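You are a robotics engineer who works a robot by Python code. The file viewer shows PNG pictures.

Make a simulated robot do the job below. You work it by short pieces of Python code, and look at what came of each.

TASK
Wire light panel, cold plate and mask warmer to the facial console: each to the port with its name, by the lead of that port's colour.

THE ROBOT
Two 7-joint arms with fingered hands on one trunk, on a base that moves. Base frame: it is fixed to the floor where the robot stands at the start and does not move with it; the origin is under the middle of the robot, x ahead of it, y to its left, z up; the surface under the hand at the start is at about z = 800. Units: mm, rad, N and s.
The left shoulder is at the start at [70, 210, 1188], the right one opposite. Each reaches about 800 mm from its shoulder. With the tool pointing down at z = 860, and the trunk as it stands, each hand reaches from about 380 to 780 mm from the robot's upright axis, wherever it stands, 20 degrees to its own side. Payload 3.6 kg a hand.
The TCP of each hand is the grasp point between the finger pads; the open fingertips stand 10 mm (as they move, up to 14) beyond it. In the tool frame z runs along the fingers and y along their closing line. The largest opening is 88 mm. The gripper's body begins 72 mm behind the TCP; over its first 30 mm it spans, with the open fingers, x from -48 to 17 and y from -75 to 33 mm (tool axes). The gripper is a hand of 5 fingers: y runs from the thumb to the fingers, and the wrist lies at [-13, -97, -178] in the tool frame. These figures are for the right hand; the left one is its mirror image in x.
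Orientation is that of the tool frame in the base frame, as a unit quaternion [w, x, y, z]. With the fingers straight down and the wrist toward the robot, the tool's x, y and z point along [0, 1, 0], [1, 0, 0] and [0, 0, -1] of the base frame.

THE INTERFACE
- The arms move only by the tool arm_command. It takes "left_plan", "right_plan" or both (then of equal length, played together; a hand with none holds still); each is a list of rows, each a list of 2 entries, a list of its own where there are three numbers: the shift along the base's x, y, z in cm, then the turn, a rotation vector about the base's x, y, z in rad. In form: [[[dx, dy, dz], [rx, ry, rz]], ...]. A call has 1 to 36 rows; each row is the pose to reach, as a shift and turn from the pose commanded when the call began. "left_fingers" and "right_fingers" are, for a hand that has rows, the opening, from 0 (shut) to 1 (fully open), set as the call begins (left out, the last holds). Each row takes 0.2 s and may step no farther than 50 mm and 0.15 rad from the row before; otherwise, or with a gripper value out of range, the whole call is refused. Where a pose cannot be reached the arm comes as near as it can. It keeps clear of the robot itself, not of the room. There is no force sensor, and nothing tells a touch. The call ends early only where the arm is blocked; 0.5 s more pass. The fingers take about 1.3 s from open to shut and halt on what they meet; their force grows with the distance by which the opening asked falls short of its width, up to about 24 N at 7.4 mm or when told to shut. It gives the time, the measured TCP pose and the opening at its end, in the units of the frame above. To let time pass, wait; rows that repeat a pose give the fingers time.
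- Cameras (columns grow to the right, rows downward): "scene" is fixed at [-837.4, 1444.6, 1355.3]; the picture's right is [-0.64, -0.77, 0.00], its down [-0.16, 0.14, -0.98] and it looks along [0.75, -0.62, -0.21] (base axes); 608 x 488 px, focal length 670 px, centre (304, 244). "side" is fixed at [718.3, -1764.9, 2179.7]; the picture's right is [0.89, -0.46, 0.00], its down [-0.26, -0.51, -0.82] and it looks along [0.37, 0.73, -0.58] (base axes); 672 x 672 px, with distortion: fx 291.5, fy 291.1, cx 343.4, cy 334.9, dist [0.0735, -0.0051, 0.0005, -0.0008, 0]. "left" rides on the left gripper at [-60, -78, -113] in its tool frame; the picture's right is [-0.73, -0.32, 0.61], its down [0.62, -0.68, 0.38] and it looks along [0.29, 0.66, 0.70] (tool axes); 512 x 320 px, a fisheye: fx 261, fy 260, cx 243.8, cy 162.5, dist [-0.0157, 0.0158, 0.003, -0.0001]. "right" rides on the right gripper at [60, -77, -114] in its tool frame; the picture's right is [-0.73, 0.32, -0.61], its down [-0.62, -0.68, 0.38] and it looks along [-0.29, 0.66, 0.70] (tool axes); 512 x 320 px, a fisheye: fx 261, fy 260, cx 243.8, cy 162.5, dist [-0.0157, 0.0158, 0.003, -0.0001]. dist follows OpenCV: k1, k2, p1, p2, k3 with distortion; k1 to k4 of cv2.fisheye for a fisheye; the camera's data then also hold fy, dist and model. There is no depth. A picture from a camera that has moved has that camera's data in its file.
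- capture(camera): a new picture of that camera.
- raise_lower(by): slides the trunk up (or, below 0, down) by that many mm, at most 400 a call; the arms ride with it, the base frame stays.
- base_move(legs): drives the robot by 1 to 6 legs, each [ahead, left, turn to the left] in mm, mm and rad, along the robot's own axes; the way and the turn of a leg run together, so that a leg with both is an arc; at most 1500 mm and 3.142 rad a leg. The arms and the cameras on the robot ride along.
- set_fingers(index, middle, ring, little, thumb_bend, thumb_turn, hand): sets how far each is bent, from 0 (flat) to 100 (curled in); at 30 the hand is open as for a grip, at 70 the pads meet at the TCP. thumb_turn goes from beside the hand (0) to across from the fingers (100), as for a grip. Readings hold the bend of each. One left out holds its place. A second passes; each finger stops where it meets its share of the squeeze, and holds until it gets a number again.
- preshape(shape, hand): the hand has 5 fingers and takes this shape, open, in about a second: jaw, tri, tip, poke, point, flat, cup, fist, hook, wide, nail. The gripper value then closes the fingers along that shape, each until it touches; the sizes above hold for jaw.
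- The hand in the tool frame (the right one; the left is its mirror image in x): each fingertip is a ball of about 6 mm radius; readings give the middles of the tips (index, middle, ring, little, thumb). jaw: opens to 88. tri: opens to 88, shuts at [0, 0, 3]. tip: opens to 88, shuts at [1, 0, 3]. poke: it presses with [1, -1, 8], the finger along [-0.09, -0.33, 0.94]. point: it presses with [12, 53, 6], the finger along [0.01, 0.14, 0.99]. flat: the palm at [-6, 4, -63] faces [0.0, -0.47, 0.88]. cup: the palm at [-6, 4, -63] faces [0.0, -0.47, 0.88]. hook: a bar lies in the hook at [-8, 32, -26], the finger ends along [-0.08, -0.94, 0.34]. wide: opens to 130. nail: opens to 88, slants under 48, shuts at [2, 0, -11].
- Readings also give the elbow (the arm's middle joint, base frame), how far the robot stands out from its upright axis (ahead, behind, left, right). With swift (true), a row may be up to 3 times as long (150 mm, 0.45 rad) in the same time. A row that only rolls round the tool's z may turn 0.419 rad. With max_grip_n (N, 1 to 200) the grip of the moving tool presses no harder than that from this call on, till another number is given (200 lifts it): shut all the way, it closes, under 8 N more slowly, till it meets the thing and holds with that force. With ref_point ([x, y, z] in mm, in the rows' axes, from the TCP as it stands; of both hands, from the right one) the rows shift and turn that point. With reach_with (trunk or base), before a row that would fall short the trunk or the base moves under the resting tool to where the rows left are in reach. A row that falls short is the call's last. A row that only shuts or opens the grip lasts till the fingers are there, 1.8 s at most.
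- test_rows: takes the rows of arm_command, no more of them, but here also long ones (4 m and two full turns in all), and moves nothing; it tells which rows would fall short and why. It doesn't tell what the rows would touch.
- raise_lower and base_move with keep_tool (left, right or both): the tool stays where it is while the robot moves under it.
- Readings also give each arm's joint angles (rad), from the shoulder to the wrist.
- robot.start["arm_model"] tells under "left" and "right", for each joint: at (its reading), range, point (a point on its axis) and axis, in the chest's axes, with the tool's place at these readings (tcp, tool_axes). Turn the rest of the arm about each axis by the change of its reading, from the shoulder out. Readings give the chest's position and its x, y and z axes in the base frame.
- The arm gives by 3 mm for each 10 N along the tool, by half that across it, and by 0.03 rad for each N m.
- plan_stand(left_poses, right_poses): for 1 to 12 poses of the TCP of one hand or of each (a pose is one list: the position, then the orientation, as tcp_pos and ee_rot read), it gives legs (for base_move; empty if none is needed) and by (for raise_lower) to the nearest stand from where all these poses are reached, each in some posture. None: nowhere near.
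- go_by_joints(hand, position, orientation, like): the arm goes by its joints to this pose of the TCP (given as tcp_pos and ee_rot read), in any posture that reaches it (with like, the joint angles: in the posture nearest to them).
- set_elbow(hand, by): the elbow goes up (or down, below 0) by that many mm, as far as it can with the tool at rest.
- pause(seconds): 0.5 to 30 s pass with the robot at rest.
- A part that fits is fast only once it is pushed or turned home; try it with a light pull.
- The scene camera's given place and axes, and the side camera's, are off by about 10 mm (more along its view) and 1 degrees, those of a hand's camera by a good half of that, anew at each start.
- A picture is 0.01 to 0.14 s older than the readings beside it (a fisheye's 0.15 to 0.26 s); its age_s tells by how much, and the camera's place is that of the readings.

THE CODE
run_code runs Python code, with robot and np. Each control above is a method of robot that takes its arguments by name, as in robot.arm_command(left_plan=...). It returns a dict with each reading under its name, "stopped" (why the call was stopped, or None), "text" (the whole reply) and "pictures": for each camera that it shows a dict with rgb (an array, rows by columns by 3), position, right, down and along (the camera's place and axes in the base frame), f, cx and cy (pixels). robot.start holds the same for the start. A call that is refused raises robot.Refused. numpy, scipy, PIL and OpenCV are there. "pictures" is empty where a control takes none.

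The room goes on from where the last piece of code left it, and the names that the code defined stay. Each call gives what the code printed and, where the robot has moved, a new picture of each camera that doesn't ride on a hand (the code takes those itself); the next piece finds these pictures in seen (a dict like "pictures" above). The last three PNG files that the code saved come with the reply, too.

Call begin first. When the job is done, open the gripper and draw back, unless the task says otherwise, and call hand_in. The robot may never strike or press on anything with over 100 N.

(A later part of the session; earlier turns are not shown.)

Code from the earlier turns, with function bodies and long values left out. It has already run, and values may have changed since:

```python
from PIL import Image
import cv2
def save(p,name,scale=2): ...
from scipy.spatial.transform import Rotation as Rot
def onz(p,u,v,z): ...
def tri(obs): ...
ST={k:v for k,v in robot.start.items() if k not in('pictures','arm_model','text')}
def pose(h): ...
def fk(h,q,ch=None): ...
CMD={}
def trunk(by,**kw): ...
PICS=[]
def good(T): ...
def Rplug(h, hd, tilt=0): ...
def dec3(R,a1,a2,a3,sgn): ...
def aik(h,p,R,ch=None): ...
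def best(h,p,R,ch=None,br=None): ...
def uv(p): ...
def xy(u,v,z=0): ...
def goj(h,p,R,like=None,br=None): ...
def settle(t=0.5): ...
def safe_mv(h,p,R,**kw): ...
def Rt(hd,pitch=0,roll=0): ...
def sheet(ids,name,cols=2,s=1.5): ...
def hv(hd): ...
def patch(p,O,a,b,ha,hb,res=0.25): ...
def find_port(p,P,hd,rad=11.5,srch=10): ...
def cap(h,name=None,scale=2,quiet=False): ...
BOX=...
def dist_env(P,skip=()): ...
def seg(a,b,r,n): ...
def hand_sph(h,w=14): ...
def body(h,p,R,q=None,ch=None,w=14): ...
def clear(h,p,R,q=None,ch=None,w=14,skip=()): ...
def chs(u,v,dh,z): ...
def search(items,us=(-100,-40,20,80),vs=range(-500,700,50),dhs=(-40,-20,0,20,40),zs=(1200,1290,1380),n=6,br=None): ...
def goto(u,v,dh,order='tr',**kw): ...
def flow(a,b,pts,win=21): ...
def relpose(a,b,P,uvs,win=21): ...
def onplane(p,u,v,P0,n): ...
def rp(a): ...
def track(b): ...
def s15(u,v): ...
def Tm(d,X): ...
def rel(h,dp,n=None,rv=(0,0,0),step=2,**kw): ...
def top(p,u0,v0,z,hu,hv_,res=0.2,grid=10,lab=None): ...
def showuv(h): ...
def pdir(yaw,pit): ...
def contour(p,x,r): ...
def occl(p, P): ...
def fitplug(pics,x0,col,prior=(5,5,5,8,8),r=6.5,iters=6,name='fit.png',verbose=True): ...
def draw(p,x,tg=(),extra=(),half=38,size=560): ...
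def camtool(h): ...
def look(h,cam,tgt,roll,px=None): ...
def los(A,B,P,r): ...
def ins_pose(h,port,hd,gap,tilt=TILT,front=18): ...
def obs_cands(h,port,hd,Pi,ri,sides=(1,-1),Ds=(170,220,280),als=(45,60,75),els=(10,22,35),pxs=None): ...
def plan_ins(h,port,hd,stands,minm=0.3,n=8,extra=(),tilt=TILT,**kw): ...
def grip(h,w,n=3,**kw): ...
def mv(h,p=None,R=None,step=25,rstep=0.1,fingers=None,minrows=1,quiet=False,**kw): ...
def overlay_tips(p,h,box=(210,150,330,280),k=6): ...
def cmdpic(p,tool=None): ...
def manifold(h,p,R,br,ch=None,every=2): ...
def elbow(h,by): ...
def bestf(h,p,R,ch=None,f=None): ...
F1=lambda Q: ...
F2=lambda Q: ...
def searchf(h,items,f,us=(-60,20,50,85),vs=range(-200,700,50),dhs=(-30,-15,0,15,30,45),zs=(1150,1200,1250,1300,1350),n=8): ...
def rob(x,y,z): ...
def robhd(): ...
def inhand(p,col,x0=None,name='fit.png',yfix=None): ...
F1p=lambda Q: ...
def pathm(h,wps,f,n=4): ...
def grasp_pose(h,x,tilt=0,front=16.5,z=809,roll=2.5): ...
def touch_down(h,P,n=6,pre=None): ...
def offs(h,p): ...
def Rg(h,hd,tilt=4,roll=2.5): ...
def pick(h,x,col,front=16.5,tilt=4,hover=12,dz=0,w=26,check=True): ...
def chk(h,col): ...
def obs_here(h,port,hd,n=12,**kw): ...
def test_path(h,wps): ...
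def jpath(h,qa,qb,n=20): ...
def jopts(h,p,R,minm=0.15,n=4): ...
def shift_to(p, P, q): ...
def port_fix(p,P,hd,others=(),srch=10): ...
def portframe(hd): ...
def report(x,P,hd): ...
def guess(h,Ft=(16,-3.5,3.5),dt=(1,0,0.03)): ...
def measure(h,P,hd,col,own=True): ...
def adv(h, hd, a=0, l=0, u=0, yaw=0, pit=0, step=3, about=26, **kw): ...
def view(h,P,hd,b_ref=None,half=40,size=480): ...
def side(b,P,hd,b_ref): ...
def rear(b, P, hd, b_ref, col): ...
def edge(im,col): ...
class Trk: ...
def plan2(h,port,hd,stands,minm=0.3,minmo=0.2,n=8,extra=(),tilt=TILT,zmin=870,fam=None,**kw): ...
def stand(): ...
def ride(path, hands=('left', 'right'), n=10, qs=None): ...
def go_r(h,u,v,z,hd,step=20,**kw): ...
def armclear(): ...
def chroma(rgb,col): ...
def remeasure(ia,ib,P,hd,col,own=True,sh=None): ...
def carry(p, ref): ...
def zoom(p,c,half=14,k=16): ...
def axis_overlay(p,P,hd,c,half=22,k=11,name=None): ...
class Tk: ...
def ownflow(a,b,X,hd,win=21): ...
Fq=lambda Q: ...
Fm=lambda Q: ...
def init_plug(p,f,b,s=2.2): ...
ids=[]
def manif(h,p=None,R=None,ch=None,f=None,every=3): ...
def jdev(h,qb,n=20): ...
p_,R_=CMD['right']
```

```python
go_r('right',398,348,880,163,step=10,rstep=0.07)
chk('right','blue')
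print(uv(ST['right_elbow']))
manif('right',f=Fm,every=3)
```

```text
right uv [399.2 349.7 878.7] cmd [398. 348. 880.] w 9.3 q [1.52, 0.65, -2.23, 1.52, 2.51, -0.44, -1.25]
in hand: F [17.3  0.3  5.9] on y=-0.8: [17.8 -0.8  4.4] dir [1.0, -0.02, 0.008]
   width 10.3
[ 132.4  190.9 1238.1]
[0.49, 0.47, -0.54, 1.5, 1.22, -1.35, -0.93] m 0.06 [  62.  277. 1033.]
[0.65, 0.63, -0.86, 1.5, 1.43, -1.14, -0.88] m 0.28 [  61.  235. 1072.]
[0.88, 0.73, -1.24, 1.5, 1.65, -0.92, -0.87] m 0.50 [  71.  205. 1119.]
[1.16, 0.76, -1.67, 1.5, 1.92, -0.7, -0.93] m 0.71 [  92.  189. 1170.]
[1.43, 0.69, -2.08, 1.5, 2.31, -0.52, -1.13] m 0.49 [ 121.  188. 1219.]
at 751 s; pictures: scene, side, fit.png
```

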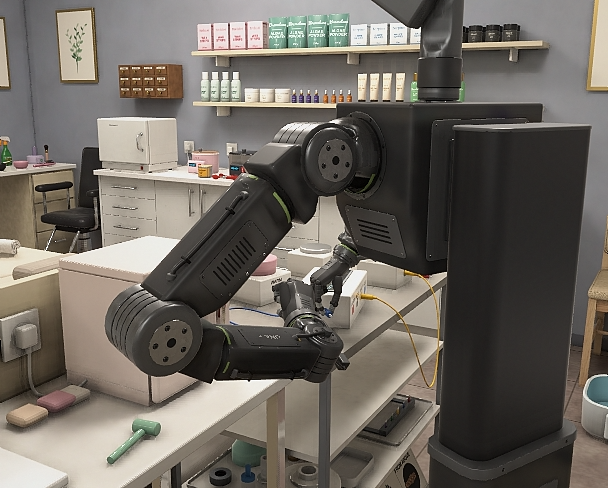

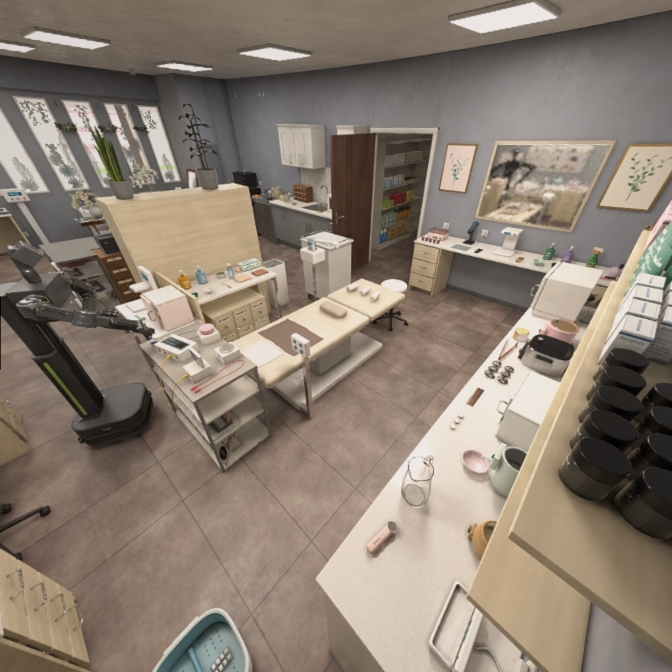

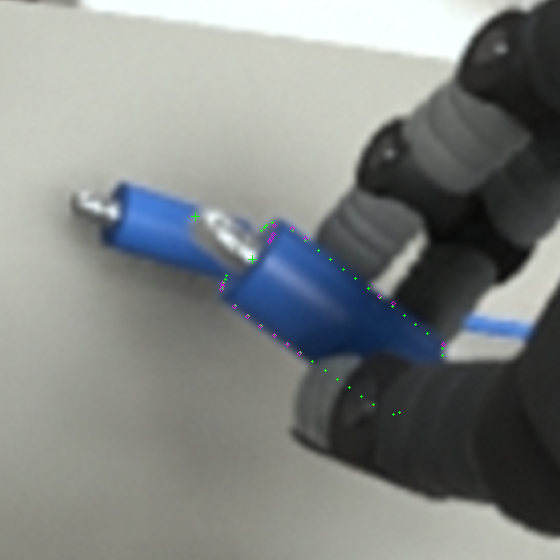

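```python
c_=CMD['right'];elbow('right',-105);CMD['right']=pose('right')
chk('right','blue')
ids=[]
for w in [(394,345,890,145),(390,342,895,128),(385,340,900,105)]:
    go_r('right',*w,step=10,rstep=0.07)
    if ST['right_joint angles'][5]>-0.35:break
p=chk('right','blue');ids+=[p['id'],cap('left',quiet=True)['id']]
sheet(ids,'s.png',cols=2,s=1.5)
```

```text
None {}
right uv [399.6 349.5 878.3] cmd [398. 348. 880.] w 10.3 q [0.97, 0.76, -1.38, 1.51, 1.73, -0.84, -0.87]
 elbow [  77.7  196.2 1136.6]
in hand: F [18.  -1.   3.9] on y=-1.3: [18.2 -1.3  3.4] dir [0.917, 0.203, 0.343]
   width 10.3
right uv [394.  343.4 890.3] cmd [394. 345. 890.] w 10.3 q [0.97, 0.86, -1.42, 1.7, 1.43, -0.67, -0.34]
right uv [388.  340.3 895.7] cmd [390. 342. 895.] w 9.1 q [0.9, 0.9, -1.37, 1.84, 0.98, -0.68, 0.26]
right uv [384.7 338.9 901.1] cmd [385. 340. 900.] w 10.5 q [0.77, 0.89, -1.25, 1.99, 0.53, -0.92, 0.88]
in hand: F [16.5  0.9  7.8] on y=-1.1: [17.6 -1.1  4.9] dir [0.996, -0.028, 0.089]
   width 10.5
at 759 s; pictures: scene, side, fit.png, s.png
```

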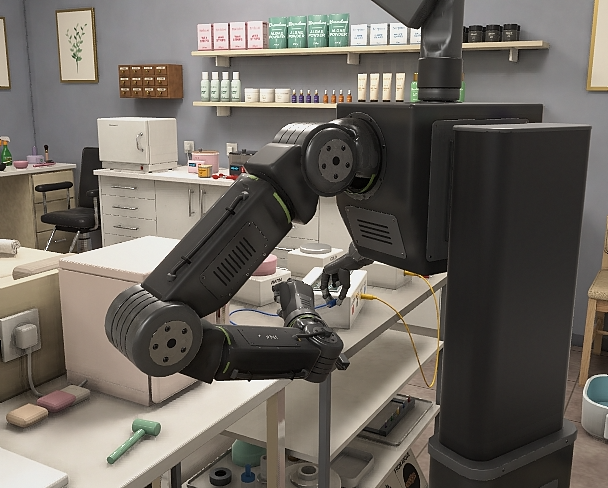

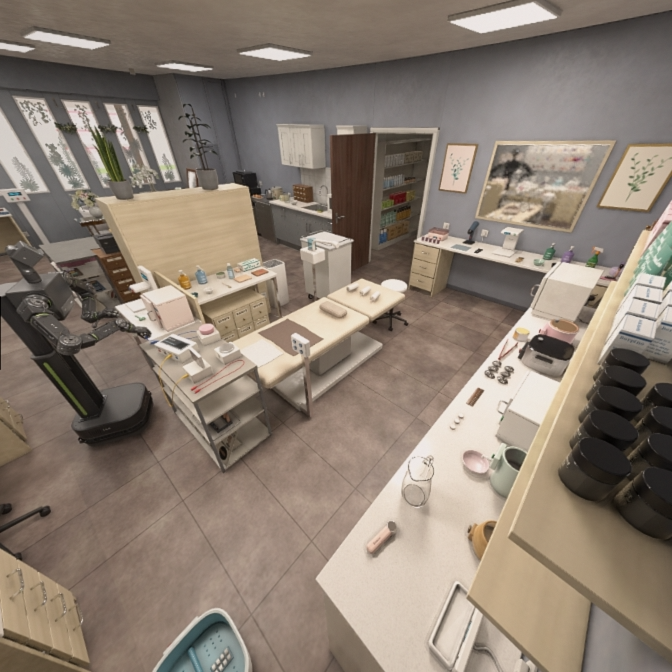

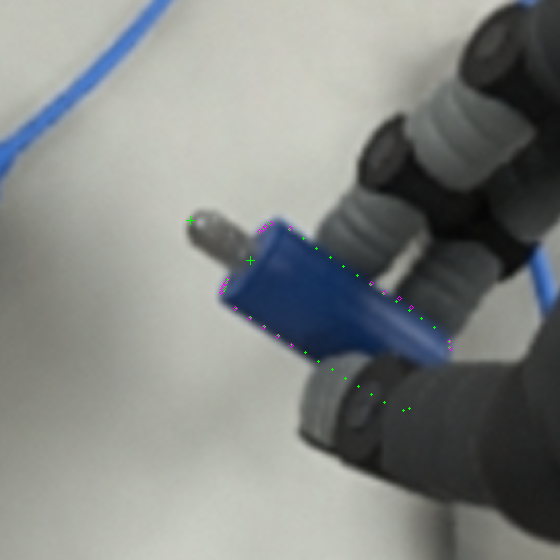

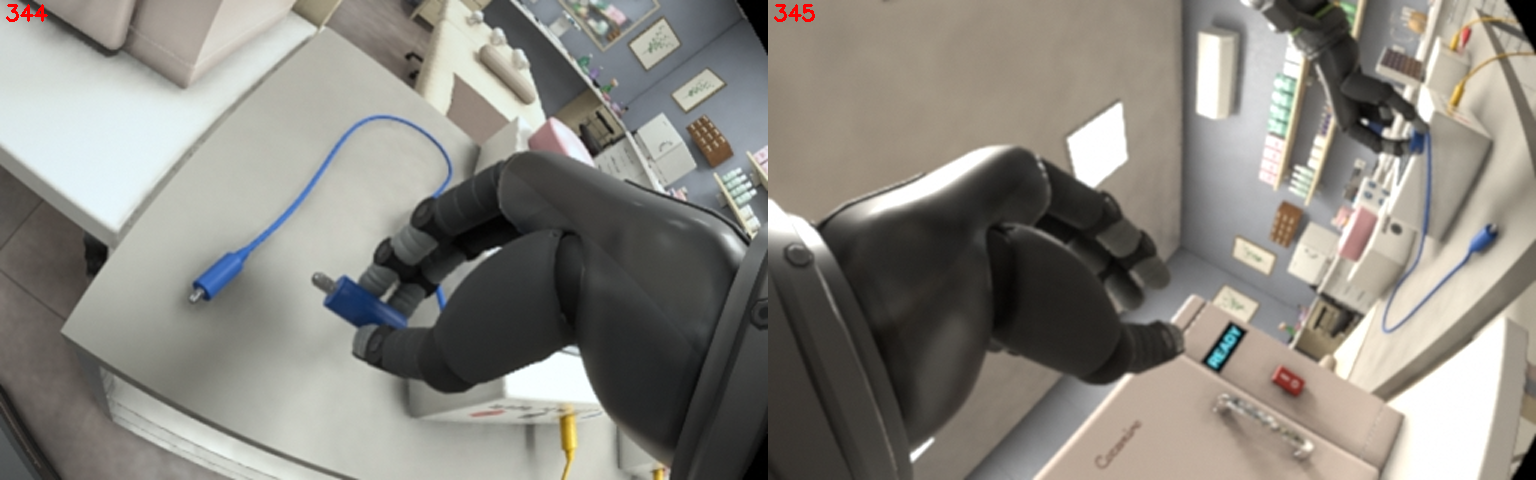

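```python
elbow('right',80);CMD['right']=pose('right')
trunk(1310-ST['chest position'][2],keep_tool='right')
ids=[]
for w in [(368,310,900,85),(352,250,895,62),(345,170,890,45)]:
    go_r('right',*w,step=10,rstep=0.07)
    p=chk('right','blue');ids+=[p['id'],cap('left',quiet=True)['id']]
sheet(ids,'s.png',cols=2,s=1.5)
```

```text
None {}
right uv [384.4 339.5 902.3] cmd [385. 340. 900.] w 10.5 q [1.26, 0.89, -1.86, 1.99, 0.47, -0.77, 1.27]
 elbow [  60.1  170.4 1194.2]
trunk None [-228.7, 637.3, 1308.3]
right uv [368.3 309.3 900. ] cmd [368. 310. 900.] w 9.4 q [1.06, 0.89, -1.75, 1.95, 0.26, -0.97, 1.58]
in hand: F [16.1  1.7  9.8] on y=-1.1: [17.6 -1.1  5.8] dir [0.995, -0.039, 0.092]
   width 9.4
right uv [350.1 251.8 894.1] cmd [352. 250. 895.] w 9.4 q [1.0, 0.91, -1.68, 1.89, 0.27, -1.17, 1.83]
in hand: F [18.4 -1.6  4.1] on y=-1.4: [18.3 -1.3  4.5] dir [0.998, 0.002, 0.067]
   width 9.8
right uv [343.7 170.3 889.5] cmd [345. 170. 890.] w 9.3 q [1.0, 0.94, -1.63, 1.72, 0.37, -1.19, 1.92]
in hand: F [16.4  1.5  7.3] on y=-1.3: [18.  -1.3  3.3] dir [0.991, -0.055, -0.124]
   width 9.3
at 770 s; pictures: scene, side, fit.png, s.png
```

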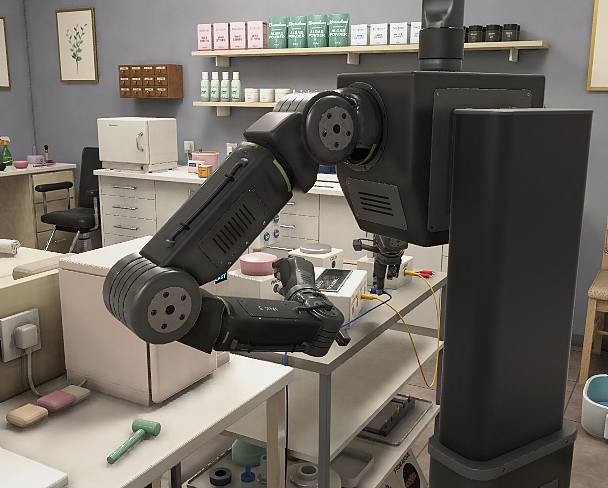

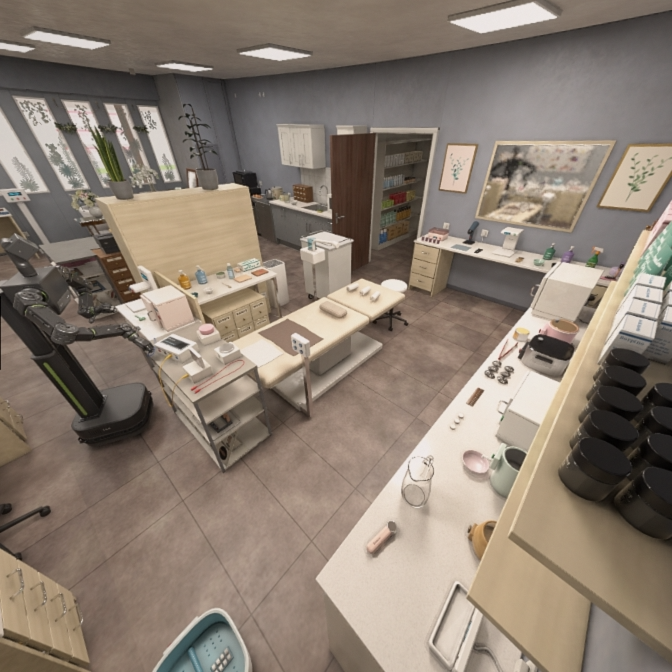

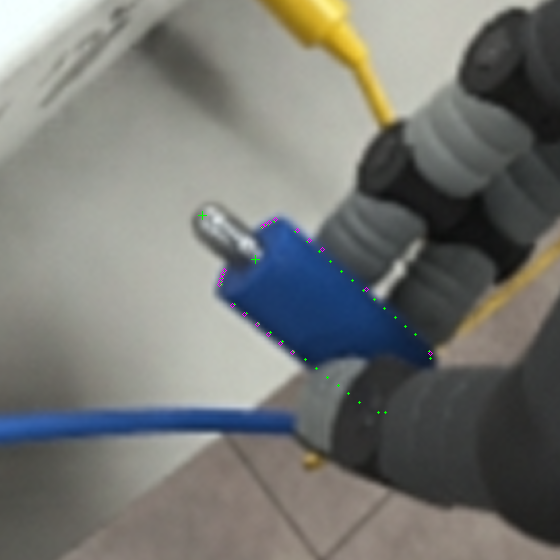

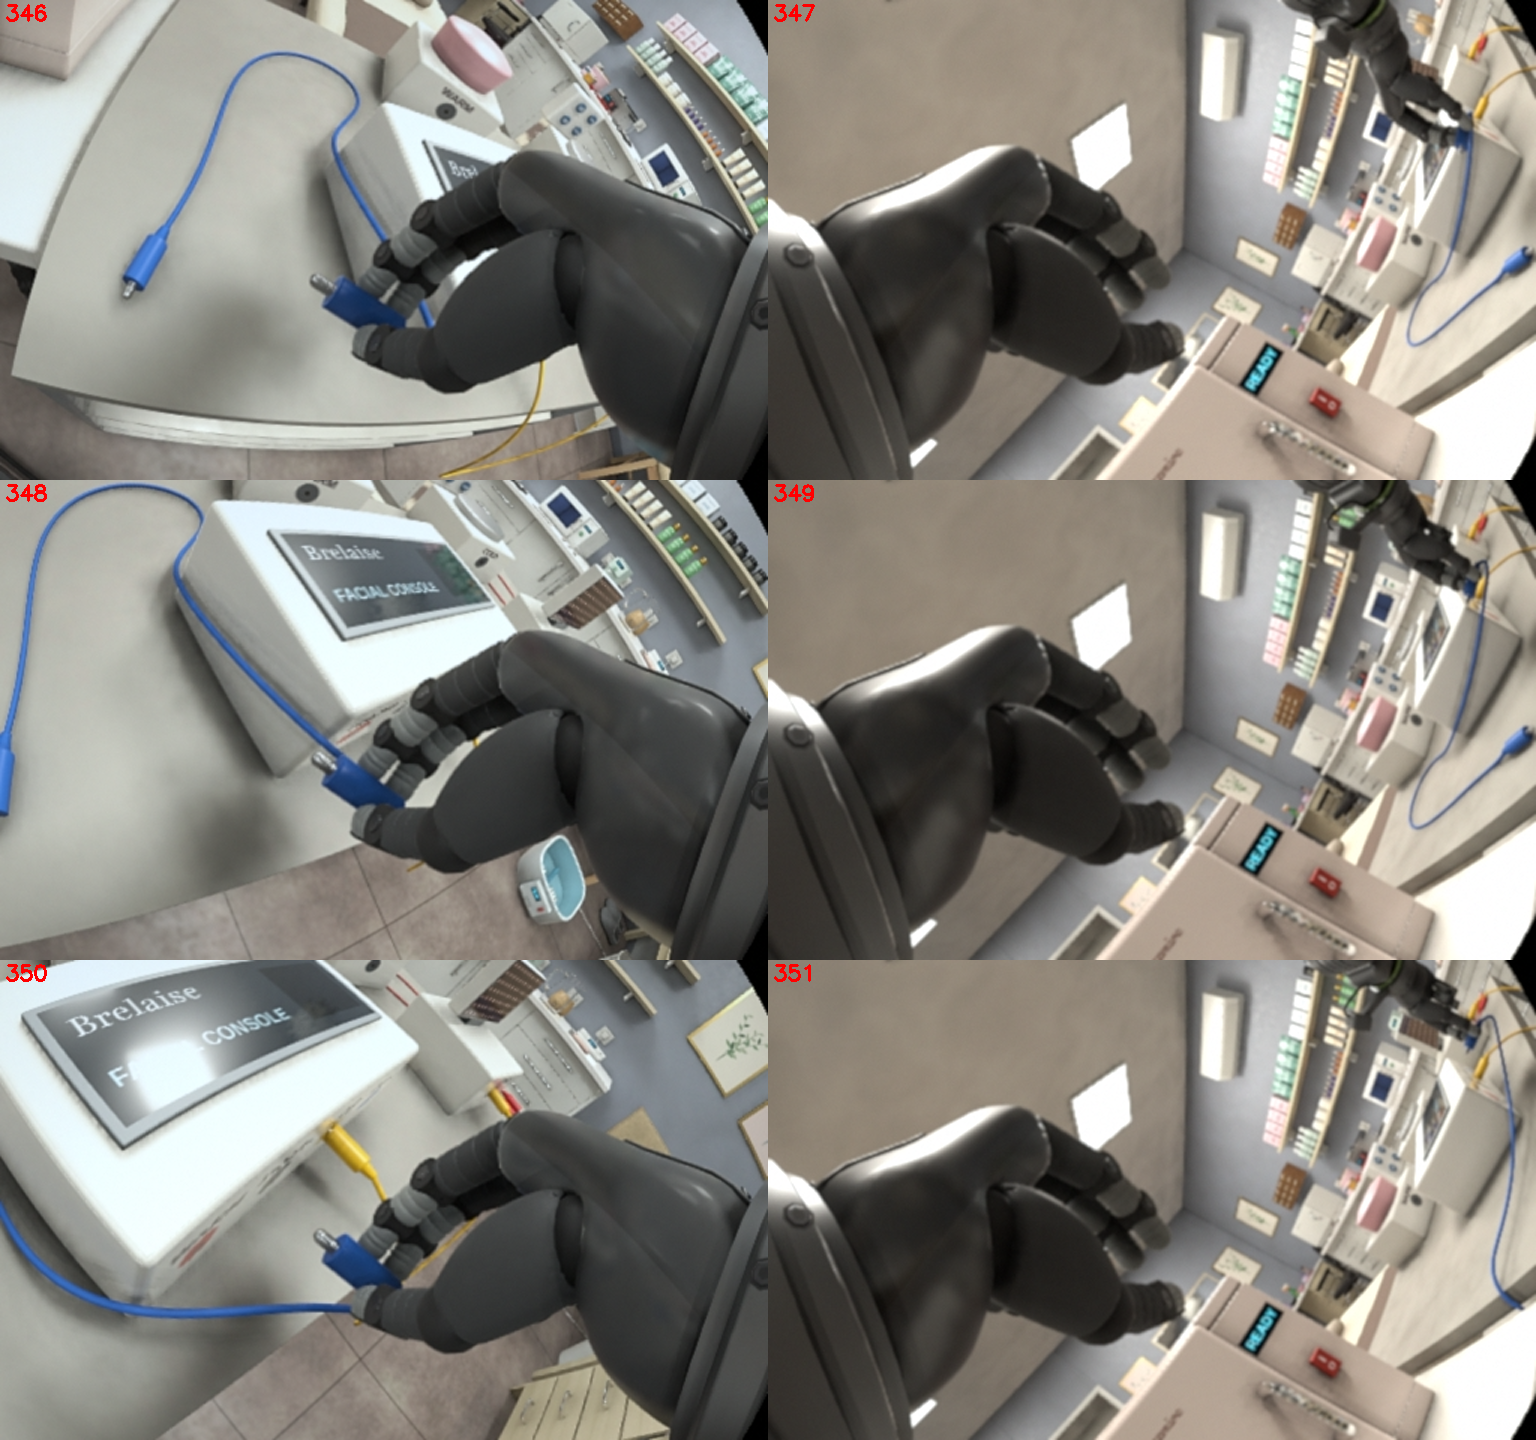

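```python
def crop(p,x0,y0,x1,y1,k):return cv2.resize(np.ascontiguousarray(p['rgb'][y0:y1,x0:x1]),None,fx=k,fy=k,interpolation=cv2.INTER_CUBIC)
Image.fromarray(crop(seen['scene'],220,240,460,420,5)).save('a.png')
Image.fromarray(crop(seen['side'],100,290,260,410,7)).save('b.png')
save(PICS[351],'l.png',2.5)
```

```text
at 770 s; pictures: a.png, b.png, l.png
```

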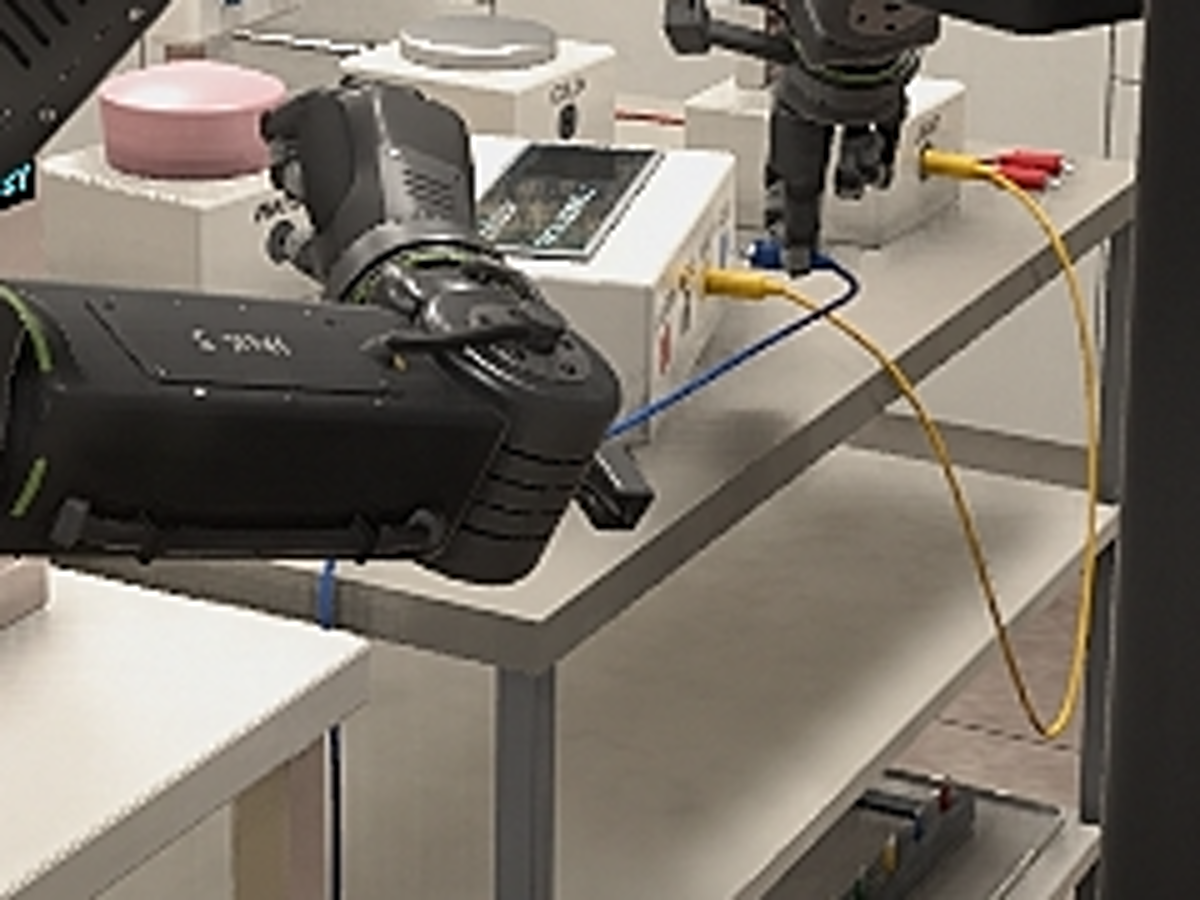

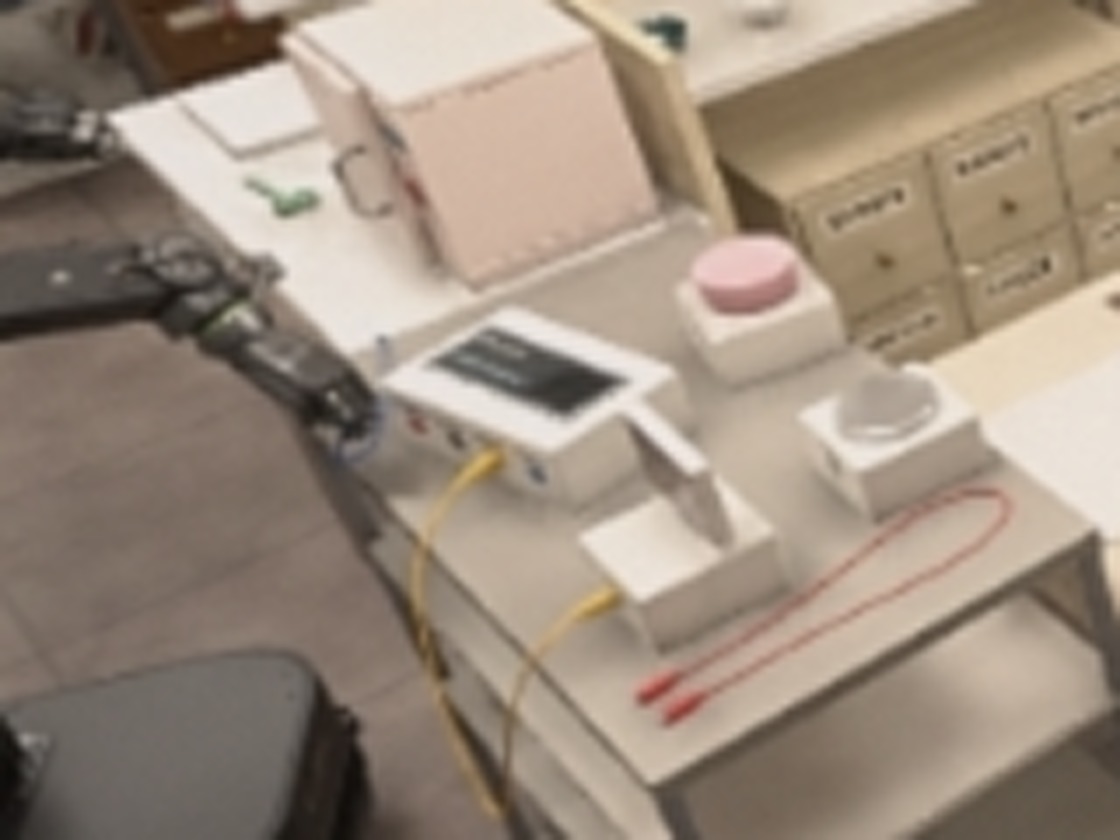

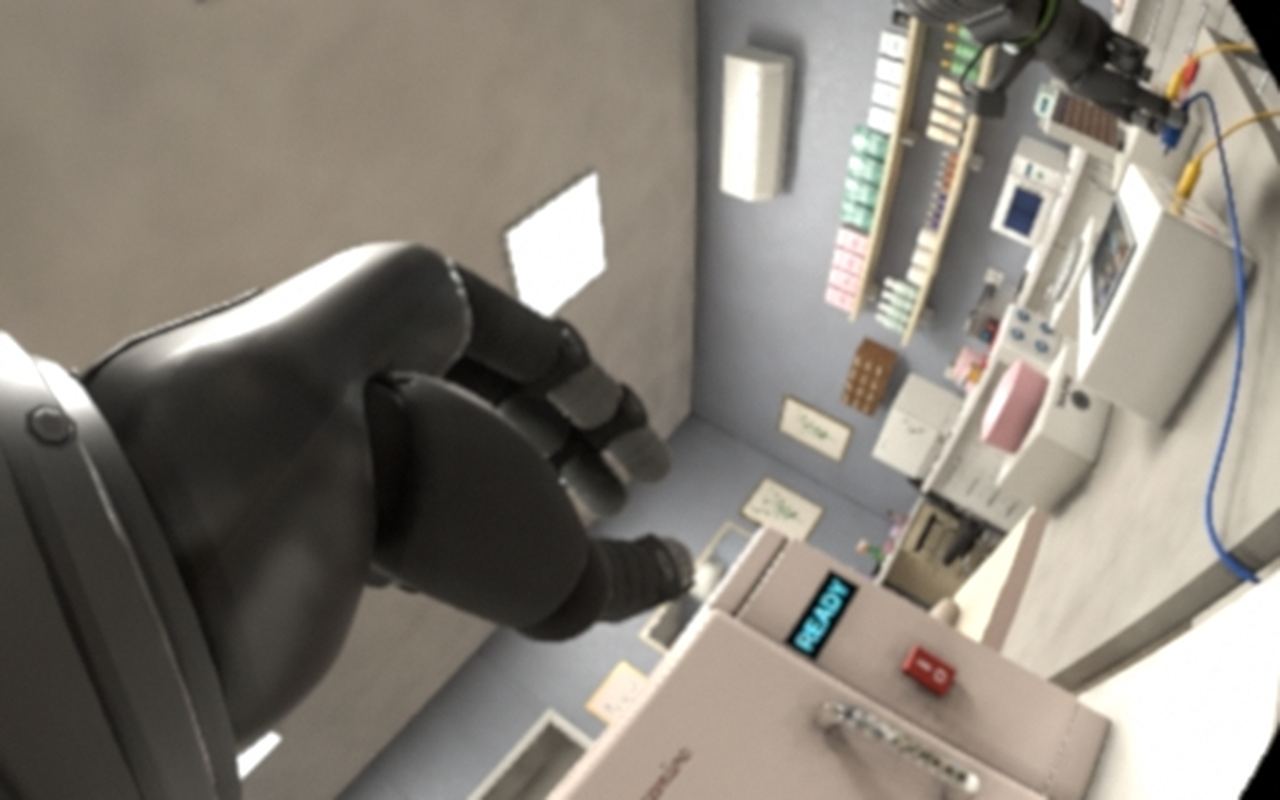

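```python
print([k for k in robot.start.keys()]);print(robot.start['text'][:2500]);print(robot.start['chest position'])
p=PICS[351];print(uv(onz(p,1215/2.5,545/2.5,802)),uv(onz(p,1222/2.5,450/2.5,802)))
s=seen['scene'];print(uv(onz(s,220+328/5,240+562/5,800)))
print(uv(onz(PICS[344],262/1.5,100/1.5,800)),uv(onz(PICS[344],135/1.5,232/1.5,800)),uv(onz(PICS[344],118/1.5,235/1.5,795)),uv(onz(PICS[344],290/1.5,40/1.5,795)),uv(onz(PICS[344],63/1.5,332/1.5,800)))
Image.fromarray(top(PICS[344],500,450,800,180,120,res=0.4,grid=20)).save('t.png')
Image.fromarray(crop(seen['scene'],220,330,380,488,5)).save('a.png')
```

```text
['stopped', 'text', 'time_s', 'left_tcp_pos', 'left_ee_rot', 'left_width', 'left_shape', 'left_bend', 'left_fingertips', 'left_joint angles', 'left_elbow', 'right_tcp_pos', 'right_ee_rot', 'right_width', 'right_shape', 'right_bend', 'right_fingertips', 'right_joint angles', 'right_elbow', 'trunk travel left (down, up)', 'robot x, y, heading', 'stands out', 'chest position', 'chest axes', 'pictures', 'arm_model']
time_s: 0.0
left_tcp_pos: [414.1, 389.5, 1117.7]
left_ee_rot: [0.0, 0.707, 0.707, 0.0]
left_width: 87.6
left_shape: jaw
left_bend: [30.0, 30.0, 30.0, 30.0, 30.0, 97.0]
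left_fingertips: [[-5.0, 48.7, 2.2], [8.7, 49.6, 2.9], [23.1, 50.3, 0.0], [36.6, 48.5, -15.8], [-0.2, -50.9, 1.3]]
left_joint angles: [-0.775, 1.471, 1.22, 2.176, 1.442, -1.414, 0.52]
left_elbow: [75.0, 517.9, 1178.0]
right_tcp_pos: [566.9, -9.8, 1095.9]
right_ee_rot: [0.0, 0.707, 0.707, 0.0]
right_width: 87.5
right_shape: jaw
right_bend: [30.0, 30.0, 30.0, 30.0, 30.0, 97.0]
right_fingertips: [[5.2, 48.7, 1.7], [-9.5, 49.8, 3.4], [-23.1, 49.7, 0.3], [-35.9, 48.4, -16.2], [-0.1, -49.6, 0.7]]
right_joint angles: [1.833, 0.372, -1.627, 1.66, 1.192, -1.412, 1.328]
right_elbow: [356.9, -296.3, 1262.1]
trunk travel left (down, up): [-724.0, 216.0]
robot x, y, heading: [0.2, 0.4, 0.001]
stands out: [630.0, 267.0, 585.0, 353.0]
chest position: [2.4, 2.6, 1188.2]
chest axes: [[1.0, 0.0, -0.0024], [0.0, 1.0, -0.0014], [0.0024, 0.0014, 1.0]]
[2.4, 2.6, 1188.2]
[447.5 444.4 802. ] [445.4 373.7 802. ]
[471.7 434.2 800. ]
[581.7 438.6 800. ] [412.9 448.2 800. ] [407.5 456.8 795. ] [711.8 465.6 795. ] [340.6 450.7 800. ]
at 770 s; pictures: t.png, a.png
```

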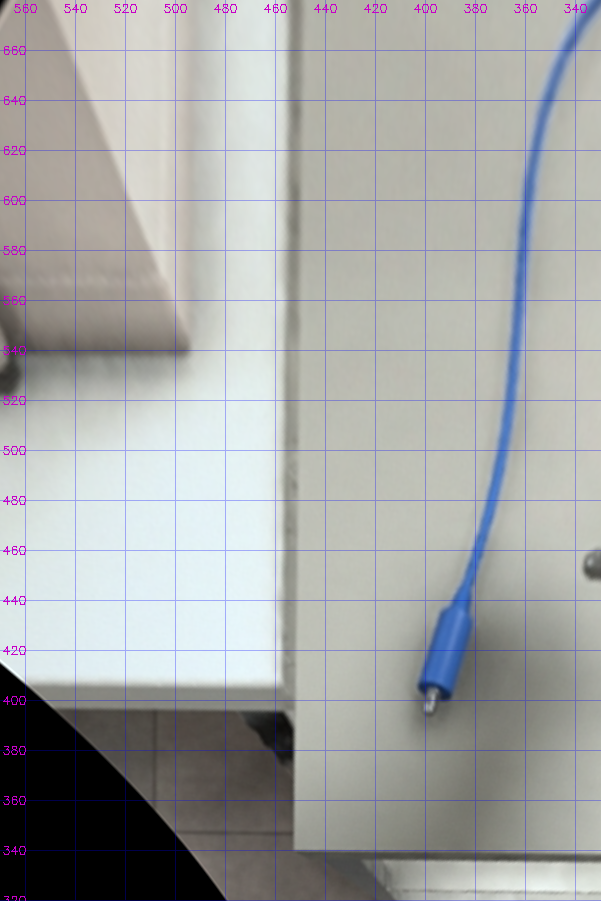

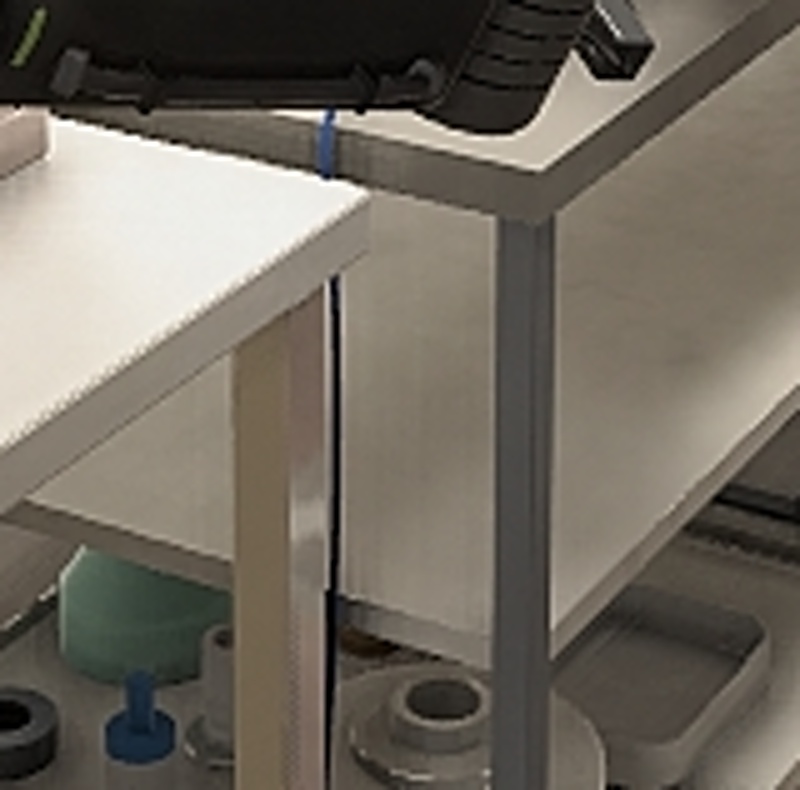

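```python
Image.fromarray(np.hstack([zoom(PICS[344],(76,152),half=28,k=8),zoom(PICS[330],(230,120),half=28,k=8),zoom(PICS[340],(128,140),half=28,k=8)])).save('z.png')
print(ST['trunk travel left (down, up)'],ST['chest position'])
def Rpit(hd,pit): return Rplug('right',hd,pit)
for pit in (30,60,90):
  for z in (1200,1400,1550,1650,1750):
    row=[]
    for hd in (-20,10,40):
        m,q=bestf('right',xy(400,420,z),Rplug('right',hd,pit),chs(20,680,-28,1400),Fm);m2,q2=best('right',xy(400,420,z),Rplug('right',hd,pit),chs(20,680,-28,1400))
        row.append((round(float(m),2),round(float(m2),2),None if q is None else q.round(1).tolist()))
    print(pit,z,row)
```

```text
[-847.0, 93.0] [-229.4, 637.2, 1309.5]
30 1200 [(0.09, 0.09, [2.3, -0.3, -2.4, 1.8, 2.0, -1.3, -2.8]), (0.16, 0.16, [2.3, -0.1, -2.4, 2.1, 1.5, -1.2, -2.8]), (0.04, 0.19, [2.4, 0.0, -2.5, 2.3, 1.0, -1.0, -2.9])]
30 1400 [(0.02, 0.02, [2.9, -0.3, -2.5, 1.7, 2.5, -1.4, 2.9]), (0.13, 0.13, [2.8, 0.0, -2.3, 2.0, 2.0, -1.3, 2.9]), (0.26, 0.26, [2.7, 0.4, -2.2, 2.2, 1.6, -1.2, 2.6])]
30 1550 [(-1.0, -1.0, None), (-1.0, -1.0, None), (0.1, 0.1, [2.8, 0.4, -2.1, 1.8, 1.9, -1.3, 2.1])]
30 1650 [(-1.0, -1.0, None), (-1.0, -1.0, None), (-1.0, -1.0, None)]
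30 1750 [(-1.0, -1.0, None), (-1.0, -1.0, None), (-1.0, -1.0, None)]
60 1200 [(-1.0, -1.0, None), (-1.0, 0.08, None), (-1.0, 0.1, None)]
60 1400 [(-1.0, -1.0, None), (0.12, 0.12, [2.8, -0.0, -2.3, 2.3, 1.5, -1.2, -2.6]), (0.03, 0.03, [2.7, 0.5, -2.3, 2.5, 0.9, -1.1, -2.9])]
60 1550 [(-1.0, -1.0, None), (-1.0, -1.0, None), (0.2, 0.2, [2.7, 0.7, -1.9, 2.2, 1.3, -1.2, 2.7])]
60 1650 [(-1.0, -1.0, None), (-1.0, -1.0, None), (0.15, 0.15, [2.8, 0.6, -1.9, 1.9, 1.6, -1.2, 2.4])]
60 1750 [(-1.0, -1.0, None), (-1.0, -1.0, None), (0.08, 0.08, [2.8, 0.4, -1.8, 1.4, 1.7, -1.3, 2.1])]
90 1200 [(-1.0, -1.0, None), (-1.0, 0.36, None), (0.25, 0.25, [-0.4, -0.2, -0.3, 2.3, -0.1, -0.4, 1.5])]
90 1400 [(-1.0, -1.0, None), (-1.0, 0.05, None), (-1.0, -1.0, None)]
90 1550 [(-1.0, -1.0, None), (-1.0, -1.0, None), (0.07, 0.07, [2.8, 0.6, -2.2, 2.4, 0.7, -1.2, -2.6])]
90 1650 [(-1.0, -1.0, None), (-1.0, -1.0, None), (0.02, 0.23, [2.9, 0.6, -2.1, 2.2, 1.0, -1.0, -3.0])]
90 1750 [(-1.0, -1.0, None), (-1.0, -1.0, None), (0.17, 0.21, [2.7, 0.7, -1.6, 1.9, 1.1, -1.2, 2.8])]
at 770 s; pictures: z.png
```

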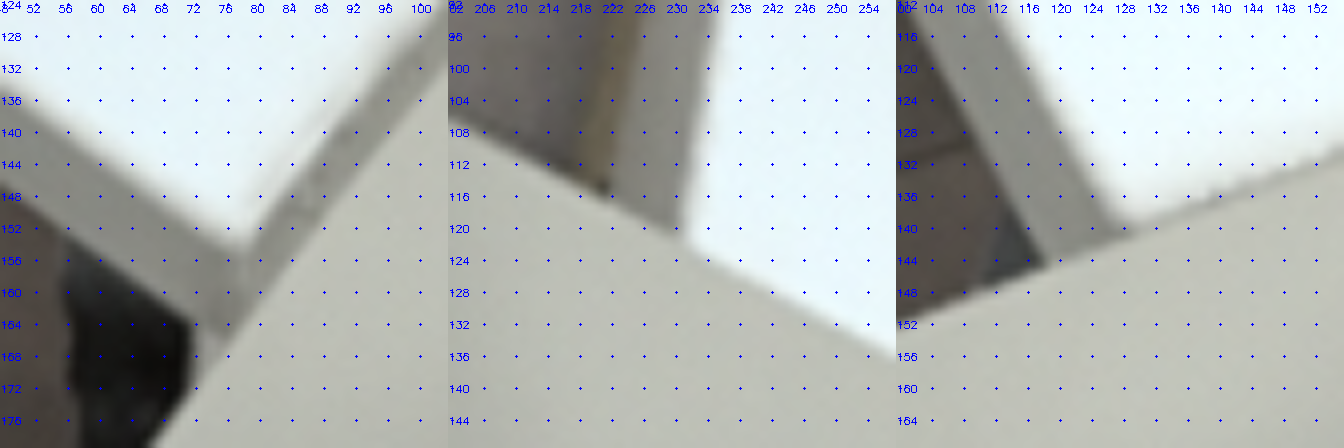

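```python
X,e=tri([(PICS[344],78.3,154.3),(PICS[340],128,140.3),(seen['scene'],220+369/5-.5,330+190/5-.5)]);print(uv(X),e)
X,e=tri([(PICS[344],78.3,154.3),(seen['scene'],220+369/5-.5,330+190/5-.5)]);print(uv(X),e)
s=seen['scene'];print('cart corner by scene',uv(onz(s,220+540/5-.5,330+170/5-.5,800)))
for z in (740,750,760,770,780):print(z,uv(onz(PICS[344],78.3,154.3,z)),uv(onz(PICS[340],128,140.3,z)),uv(onz(s,220+369/5-.5,330+190/5-.5,z)),uv(onz(PICS[330],231,121,z)),uv(onz(PICS[329],404/2.2,432/2.2,z)))
```

```text
[422.8 464.8 778. ] [ 5.1  6.9 11.9]
[425.3 465.7 780.3] [8.5 8.5]
cart corner by scene [360.5 446.  800. ]
740 [435.4 473.2 740. ] [435.5 479.3 740. ] [485.4 376.1 740. ] [438.1 516.2 740. ] [429.6 487.9 740. ]
750 [430.7 470.5 750. ] [430.2 474.6 750. ] [473.4 396.9 750. ] [433.  505.1 750. ] [426.6 482.4 750. ]
760 [425.9 467.8 760. ] [424.9 469.9 760. ] [461.5 417.6 760. ] [428.  494.1 760. ] [423.7 476.9 760. ]
770 [421.1 465.2 770. ] [419.6 465.2 770. ] [449.5 438.3 770. ] [422.9 483.  770. ] [420.8 471.4 770. ]
780 [416.4 462.5 780. ] [414.2 460.5 780. ] [437.6 459.  780. ] [417.9 472.  780. ] [417.9 465.9 780. ]
at 770 s; pictures: none, as the robot has not moved
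```

```python
BOX['ltable']=[638,1010,220,546,780,0]
Fh=lambda Q:(Q[:,6]>0.2)&(np.abs(Q[:,4])<2.0)&(Q[:,2]<1.0)
def scan(wps,stands,f,h='right',n=8):
    out=[]
    for s in stands:
        ms=[];qs=[]
        for (a,b,c,hd,pit) in wps:
            m,q=bestf(h,xy(a,b,c),Rplug(h,hd,pit),chs(*s),f);ms.append(round(float(m),2));qs.append(q)
            if m<0:break
        if min(ms)>0:out.append((min(ms),s,ms,[q.round(1).tolist() for q in (qs[0],qs[len(qs)//2],qs[-1])]))
    out.sort(key=lambda o:-o[0])
    for o in out[:n]:print(o)
    return out
stands=[(u,v,dh,1400) for u in (-300,-200,-100,0) for v in (300,400,500,600,700) for dh in (-30,-15,0,15)]
print('lift');o=scan([(345,170,890,36,10),(350,300,1050,36,45),(370,460,1250,36,80),(370,460,1450,36,85),(370,460,1680,36,85)],stands,Fh)
print('traverse');o=scan([(370,460,1680,36,85),(350,200,1680,30,85),(350,-55,1680,20,85)],stands,Fh)
stands=[(u,v,dh,1400) for u in (-200,-100,-50,0,20) for v in (100,200,300,400,500) for dh in (-30,-15,0,15)]
print('lay');o=scan([(350,-55,1680,20,85),(690,-55,1660,20,85),(690,-55,1590,20,85),(450,-40,1330,20,70),(280,0,1000,30,30),(340,10,860,36,4)],stands,Fh)
```

```text
lift
(0.09, (-300, 600, 15, 1400), [0.51, 0.42, 0.4, 0.21, 0.09], [[0.6, 0.5, 0.1, 0.5, -0.3, -0.9, 1.5], [0.3, 0.0, -0.0, 1.9, -0.8, -1.0, 2.1], [1.5, -0.3, 0.3, 1.6, -0.9, -1.3, 1.4]])
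(0.08, (-200, 700, 0, 1400), [0.67, 0.46, 0.36, 0.08, 0.08], [[0.9, 0.8, -1.5, 0.7, 0.7, -0.7, 1.9], [0.1, 0.0, -0.1, 2.2, -0.6, -1.0, 2.0], [-0.4, 2.4, 1.0, 1.8, 1.0, -1.3, 2.9]])
(0.06, (-200, 700, 15, 1400), [0.74, 0.45, 0.17, 0.06, 0.09], [[0.7, 1.1, -1.6, 1.0, 0.7, -0.7, 2.2], [-0.1, 0.5, 0.0, 2.3, -0.5, -1.2, 2.4], [0.1, 2.3, 0.5, 2.0, 1.0, -1.3, 2.9]])
(0.02, (-300, 500, 15, 1400), [0.49, 0.32, 0.28, 0.13, 0.02], [[1.1, 0.7, -2.0, 0.8, 0.9, -0.9, 2.4], [0.4, -0.1, -0.2, 1.8, -1.1, -1.1, 2.3], [1.5, -0.4, 0.2, 1.4, -1.1, -1.4, 1.6]])
(0.02, (-200, 600, -15, 1400), [0.53, 0.36, 0.28, 0.04, 0.02], [[1.0, 0.3, -1.7, 0.6, 0.6, -0.9, 2.0], [0.4, -0.1, -0.7, 1.8, -0.8, -1.1, 2.3], [2.4, 0.2, -1.7, 1.5, 0.9, -1.4, 2.9]])
(0.01, (-100, 700, -30, 1400), [0.53, 0.45, 0.37, 0.01, 0.11], [[0.9, 0.2, -1.4, 0.6, 0.4, -0.8, 1.7], [0.2, 0.0, -0.7, 2.1, -0.6, -1.0, 2.1], [2.4, 0.4, -1.6, 1.7, 0.9, -1.3, 2.9]])
traverse
(0.09, (-300, 600, 15, 1400), [0.09, 0.35, 0.65], [[1.5, -0.3, 0.3, 1.6, -0.9, -1.3, 1.4], [0.0, 2.1, 0.3, 1.6, 0.9, -1.0, 2.7], [2.1, 0.6, 1.0, 0.7, -0.9, -0.8, 0.8]])
(0.07, (-300, 500, 0, 1400), [0.07, 0.18, 0.51], [[2.4, 0.1, -2.0, 1.1, 1.0, -1.3, 2.9], [2.5, 0.7, -2.1, 1.5, 0.9, -1.2, 2.8], [2.3, 0.9, -1.9, 1.0, 0.8, -0.9, 2.4]])
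(0.07, (-100, 700, 15, 1400), [0.07, 0.35, 0.6], [[0.5, 2.4, 0.3, 2.2, 1.3, -1.3, 2.9], [1.2, 2.2, -0.4, 1.9, 1.2, -1.0, 2.2], [0.8, 1.9, -0.1, 0.9, 1.3, -0.8, 1.4]])
(0.06, (-300, 400, 0, 1400), [0.09, 0.06, 0.32], [[2.3, -0.3, -1.9, 0.6, 1.0, -1.3, 2.8], [2.5, 0.4, -2.1, 1.4, 0.9, -1.3, 2.9], [1.7, -0.1, 0.6, 1.3, -0.8, -1.1, 1.2]])
(0.06, (-300, 500, -15, 1400), [0.06, 0.27, 0.52], [[2.2, -0.3, -1.6, 0.6, 0.8, -1.2, 2.7], [2.3, 0.4, -1.8, 1.2, 0.8, -1.1, 2.7], [2.0, 0.4, -1.2, 0.6, 0.6, -0.8, 2.1]])
(0.06, (0, 700, 0, 1400), [0.06, 0.41, 0.61], [[0.4, 2.3, 0.7, 2.3, 1.4, -1.4, 2.9], [1.1, 2.2, -0.3, 2.0, 1.3, -1.0, 2.3], [0.8, 1.9, -0.1, 1.1, 1.4, -0.8, 1.6]])
(0.05, (-200, 500, -30, 1400), [0.05, 0.2, 0.56], [[2.4, -0.3, -1.5, 1.0, 0.9, -1.3, 2.9], [2.2, 0.3, -1.6, 1.4, 0.8, -1.2, 2.8], [2.1, 0.4, -1.6, 0.9, 0.8, -0.8, 2.4]])
(0.05, (-100, 700, -15, 1400), [0.05, 0.49, 0.69], [[2.6, 0.7, -1.8, 1.9, 1.0, -1.4, 3.0], [-0.3, 2.1, 0.9, 1.7, 1.0, -0.9, 2.5], [2.2, 1.0, -1.5, 0.7, 1.2, -0.7, 1.6]])
lay
(0.28, (-50, 500, 15, 1400), [0.28, 0.67, 0.71, 0.34, 0.44, 0.46], [[1.3, 2.3, -0.5, 1.9, 1.1, -1.1, 2.2], [2.0, 2.2, -1.8, 2.2, 0.3, -1.0, 2.5], [-0.2, 1.2, -0.8, 1.5, 0.3, -1.0, 2.5]])
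(0.27, (0, 500, 0, 1400), [0.39, 0.61, 0.55, 0.27, 0.38, 0.43], [[1.0, 2.2, -0.3, 1.9, 1.2, -1.0, 2.3], [2.2, 2.0, -2.1, 2.2, 0.3, -1.1, 2.6], [-0.1, 0.1, 0.6, 1.6, -0.3, -1.0, 0.9]])
(0.22, (20, 500, 0, 1400), [0.36, 0.55, 0.5, 0.22, 0.36, 0.44], [[1.1, 2.2, -0.3, 2.0, 1.2, -1.1, 2.3], [2.1, 2.0, -2.0, 2.3, 0.3, -1.1, 2.6], [-0.2, 0.1, 0.6, 1.6, -0.3, -1.0, 0.9]])
(0.2, (0, 500, 15, 1400), [0.22, 0.57, 0.52, 0.2, 0.35, 0.45], [[1.4, 2.3, -0.5, 1.9, 1.2, -1.2, 2.1], [1.6, 2.4, -1.7, 2.3, 0.3, -0.9, 2.7], [-0.4, 0.1, 0.8, 1.6, -0.2, -1.0, 1.0]])
(0.14, (-100, 400, 15, 1400), [0.19, 0.63, 0.66, 0.14, 0.3, 0.34], [[0.9, 2.3, -0.3, 2.0, 1.1, -1.2, 2.6], [0.7, -0.1, 1.0, 2.3, -0.3, -1.3, 0.9], [-0.0, -0.1, 0.7, 1.5, -0.5, -1.1, 1.1]])
(0.13, (20, 500, 15, 1400), [0.2, 0.54, 0.47, 0.13, 0.33, 0.47], [[1.5, 2.3, -0.5, 1.9, 1.2, -1.2, 2.0], [1.5, 2.4, -1.6, 2.3, 0.2, -0.9, 2.8], [-0.4, 0.1, 0.8, 1.6, -0.2, -0.9, 1.0]])
(0.12, (-50, 400, 0, 1400), [0.28, 0.52, 0.5, 0.12, 0.27, 0.32], [[0.7, 2.3, 0.0, 2.1, 1.1, -1.1, 2.7], [0.6, -0.3, 0.7, 2.3, -0.3, -1.3, 0.9], [-0.1, -0.1, 0.4, 1.6, -0.6, -1.1, 1.1]])
(0.09, (0, 400, -15, 1400), [0.24, 0.5, 0.41, 0.09, 0.27, 0.32], [[0.3, 2.1, 0.5, 2.1, 1.1, -1.2, 2.7], [0.5, -0.3, 0.3, 2.3, -0.4, -1.3, 1.2], [-0.1, -0.1, 0.1, 1.6, -0.6, -1.1, 1.1]])
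at 770 s; pictures: none, as the robot has not moved
```

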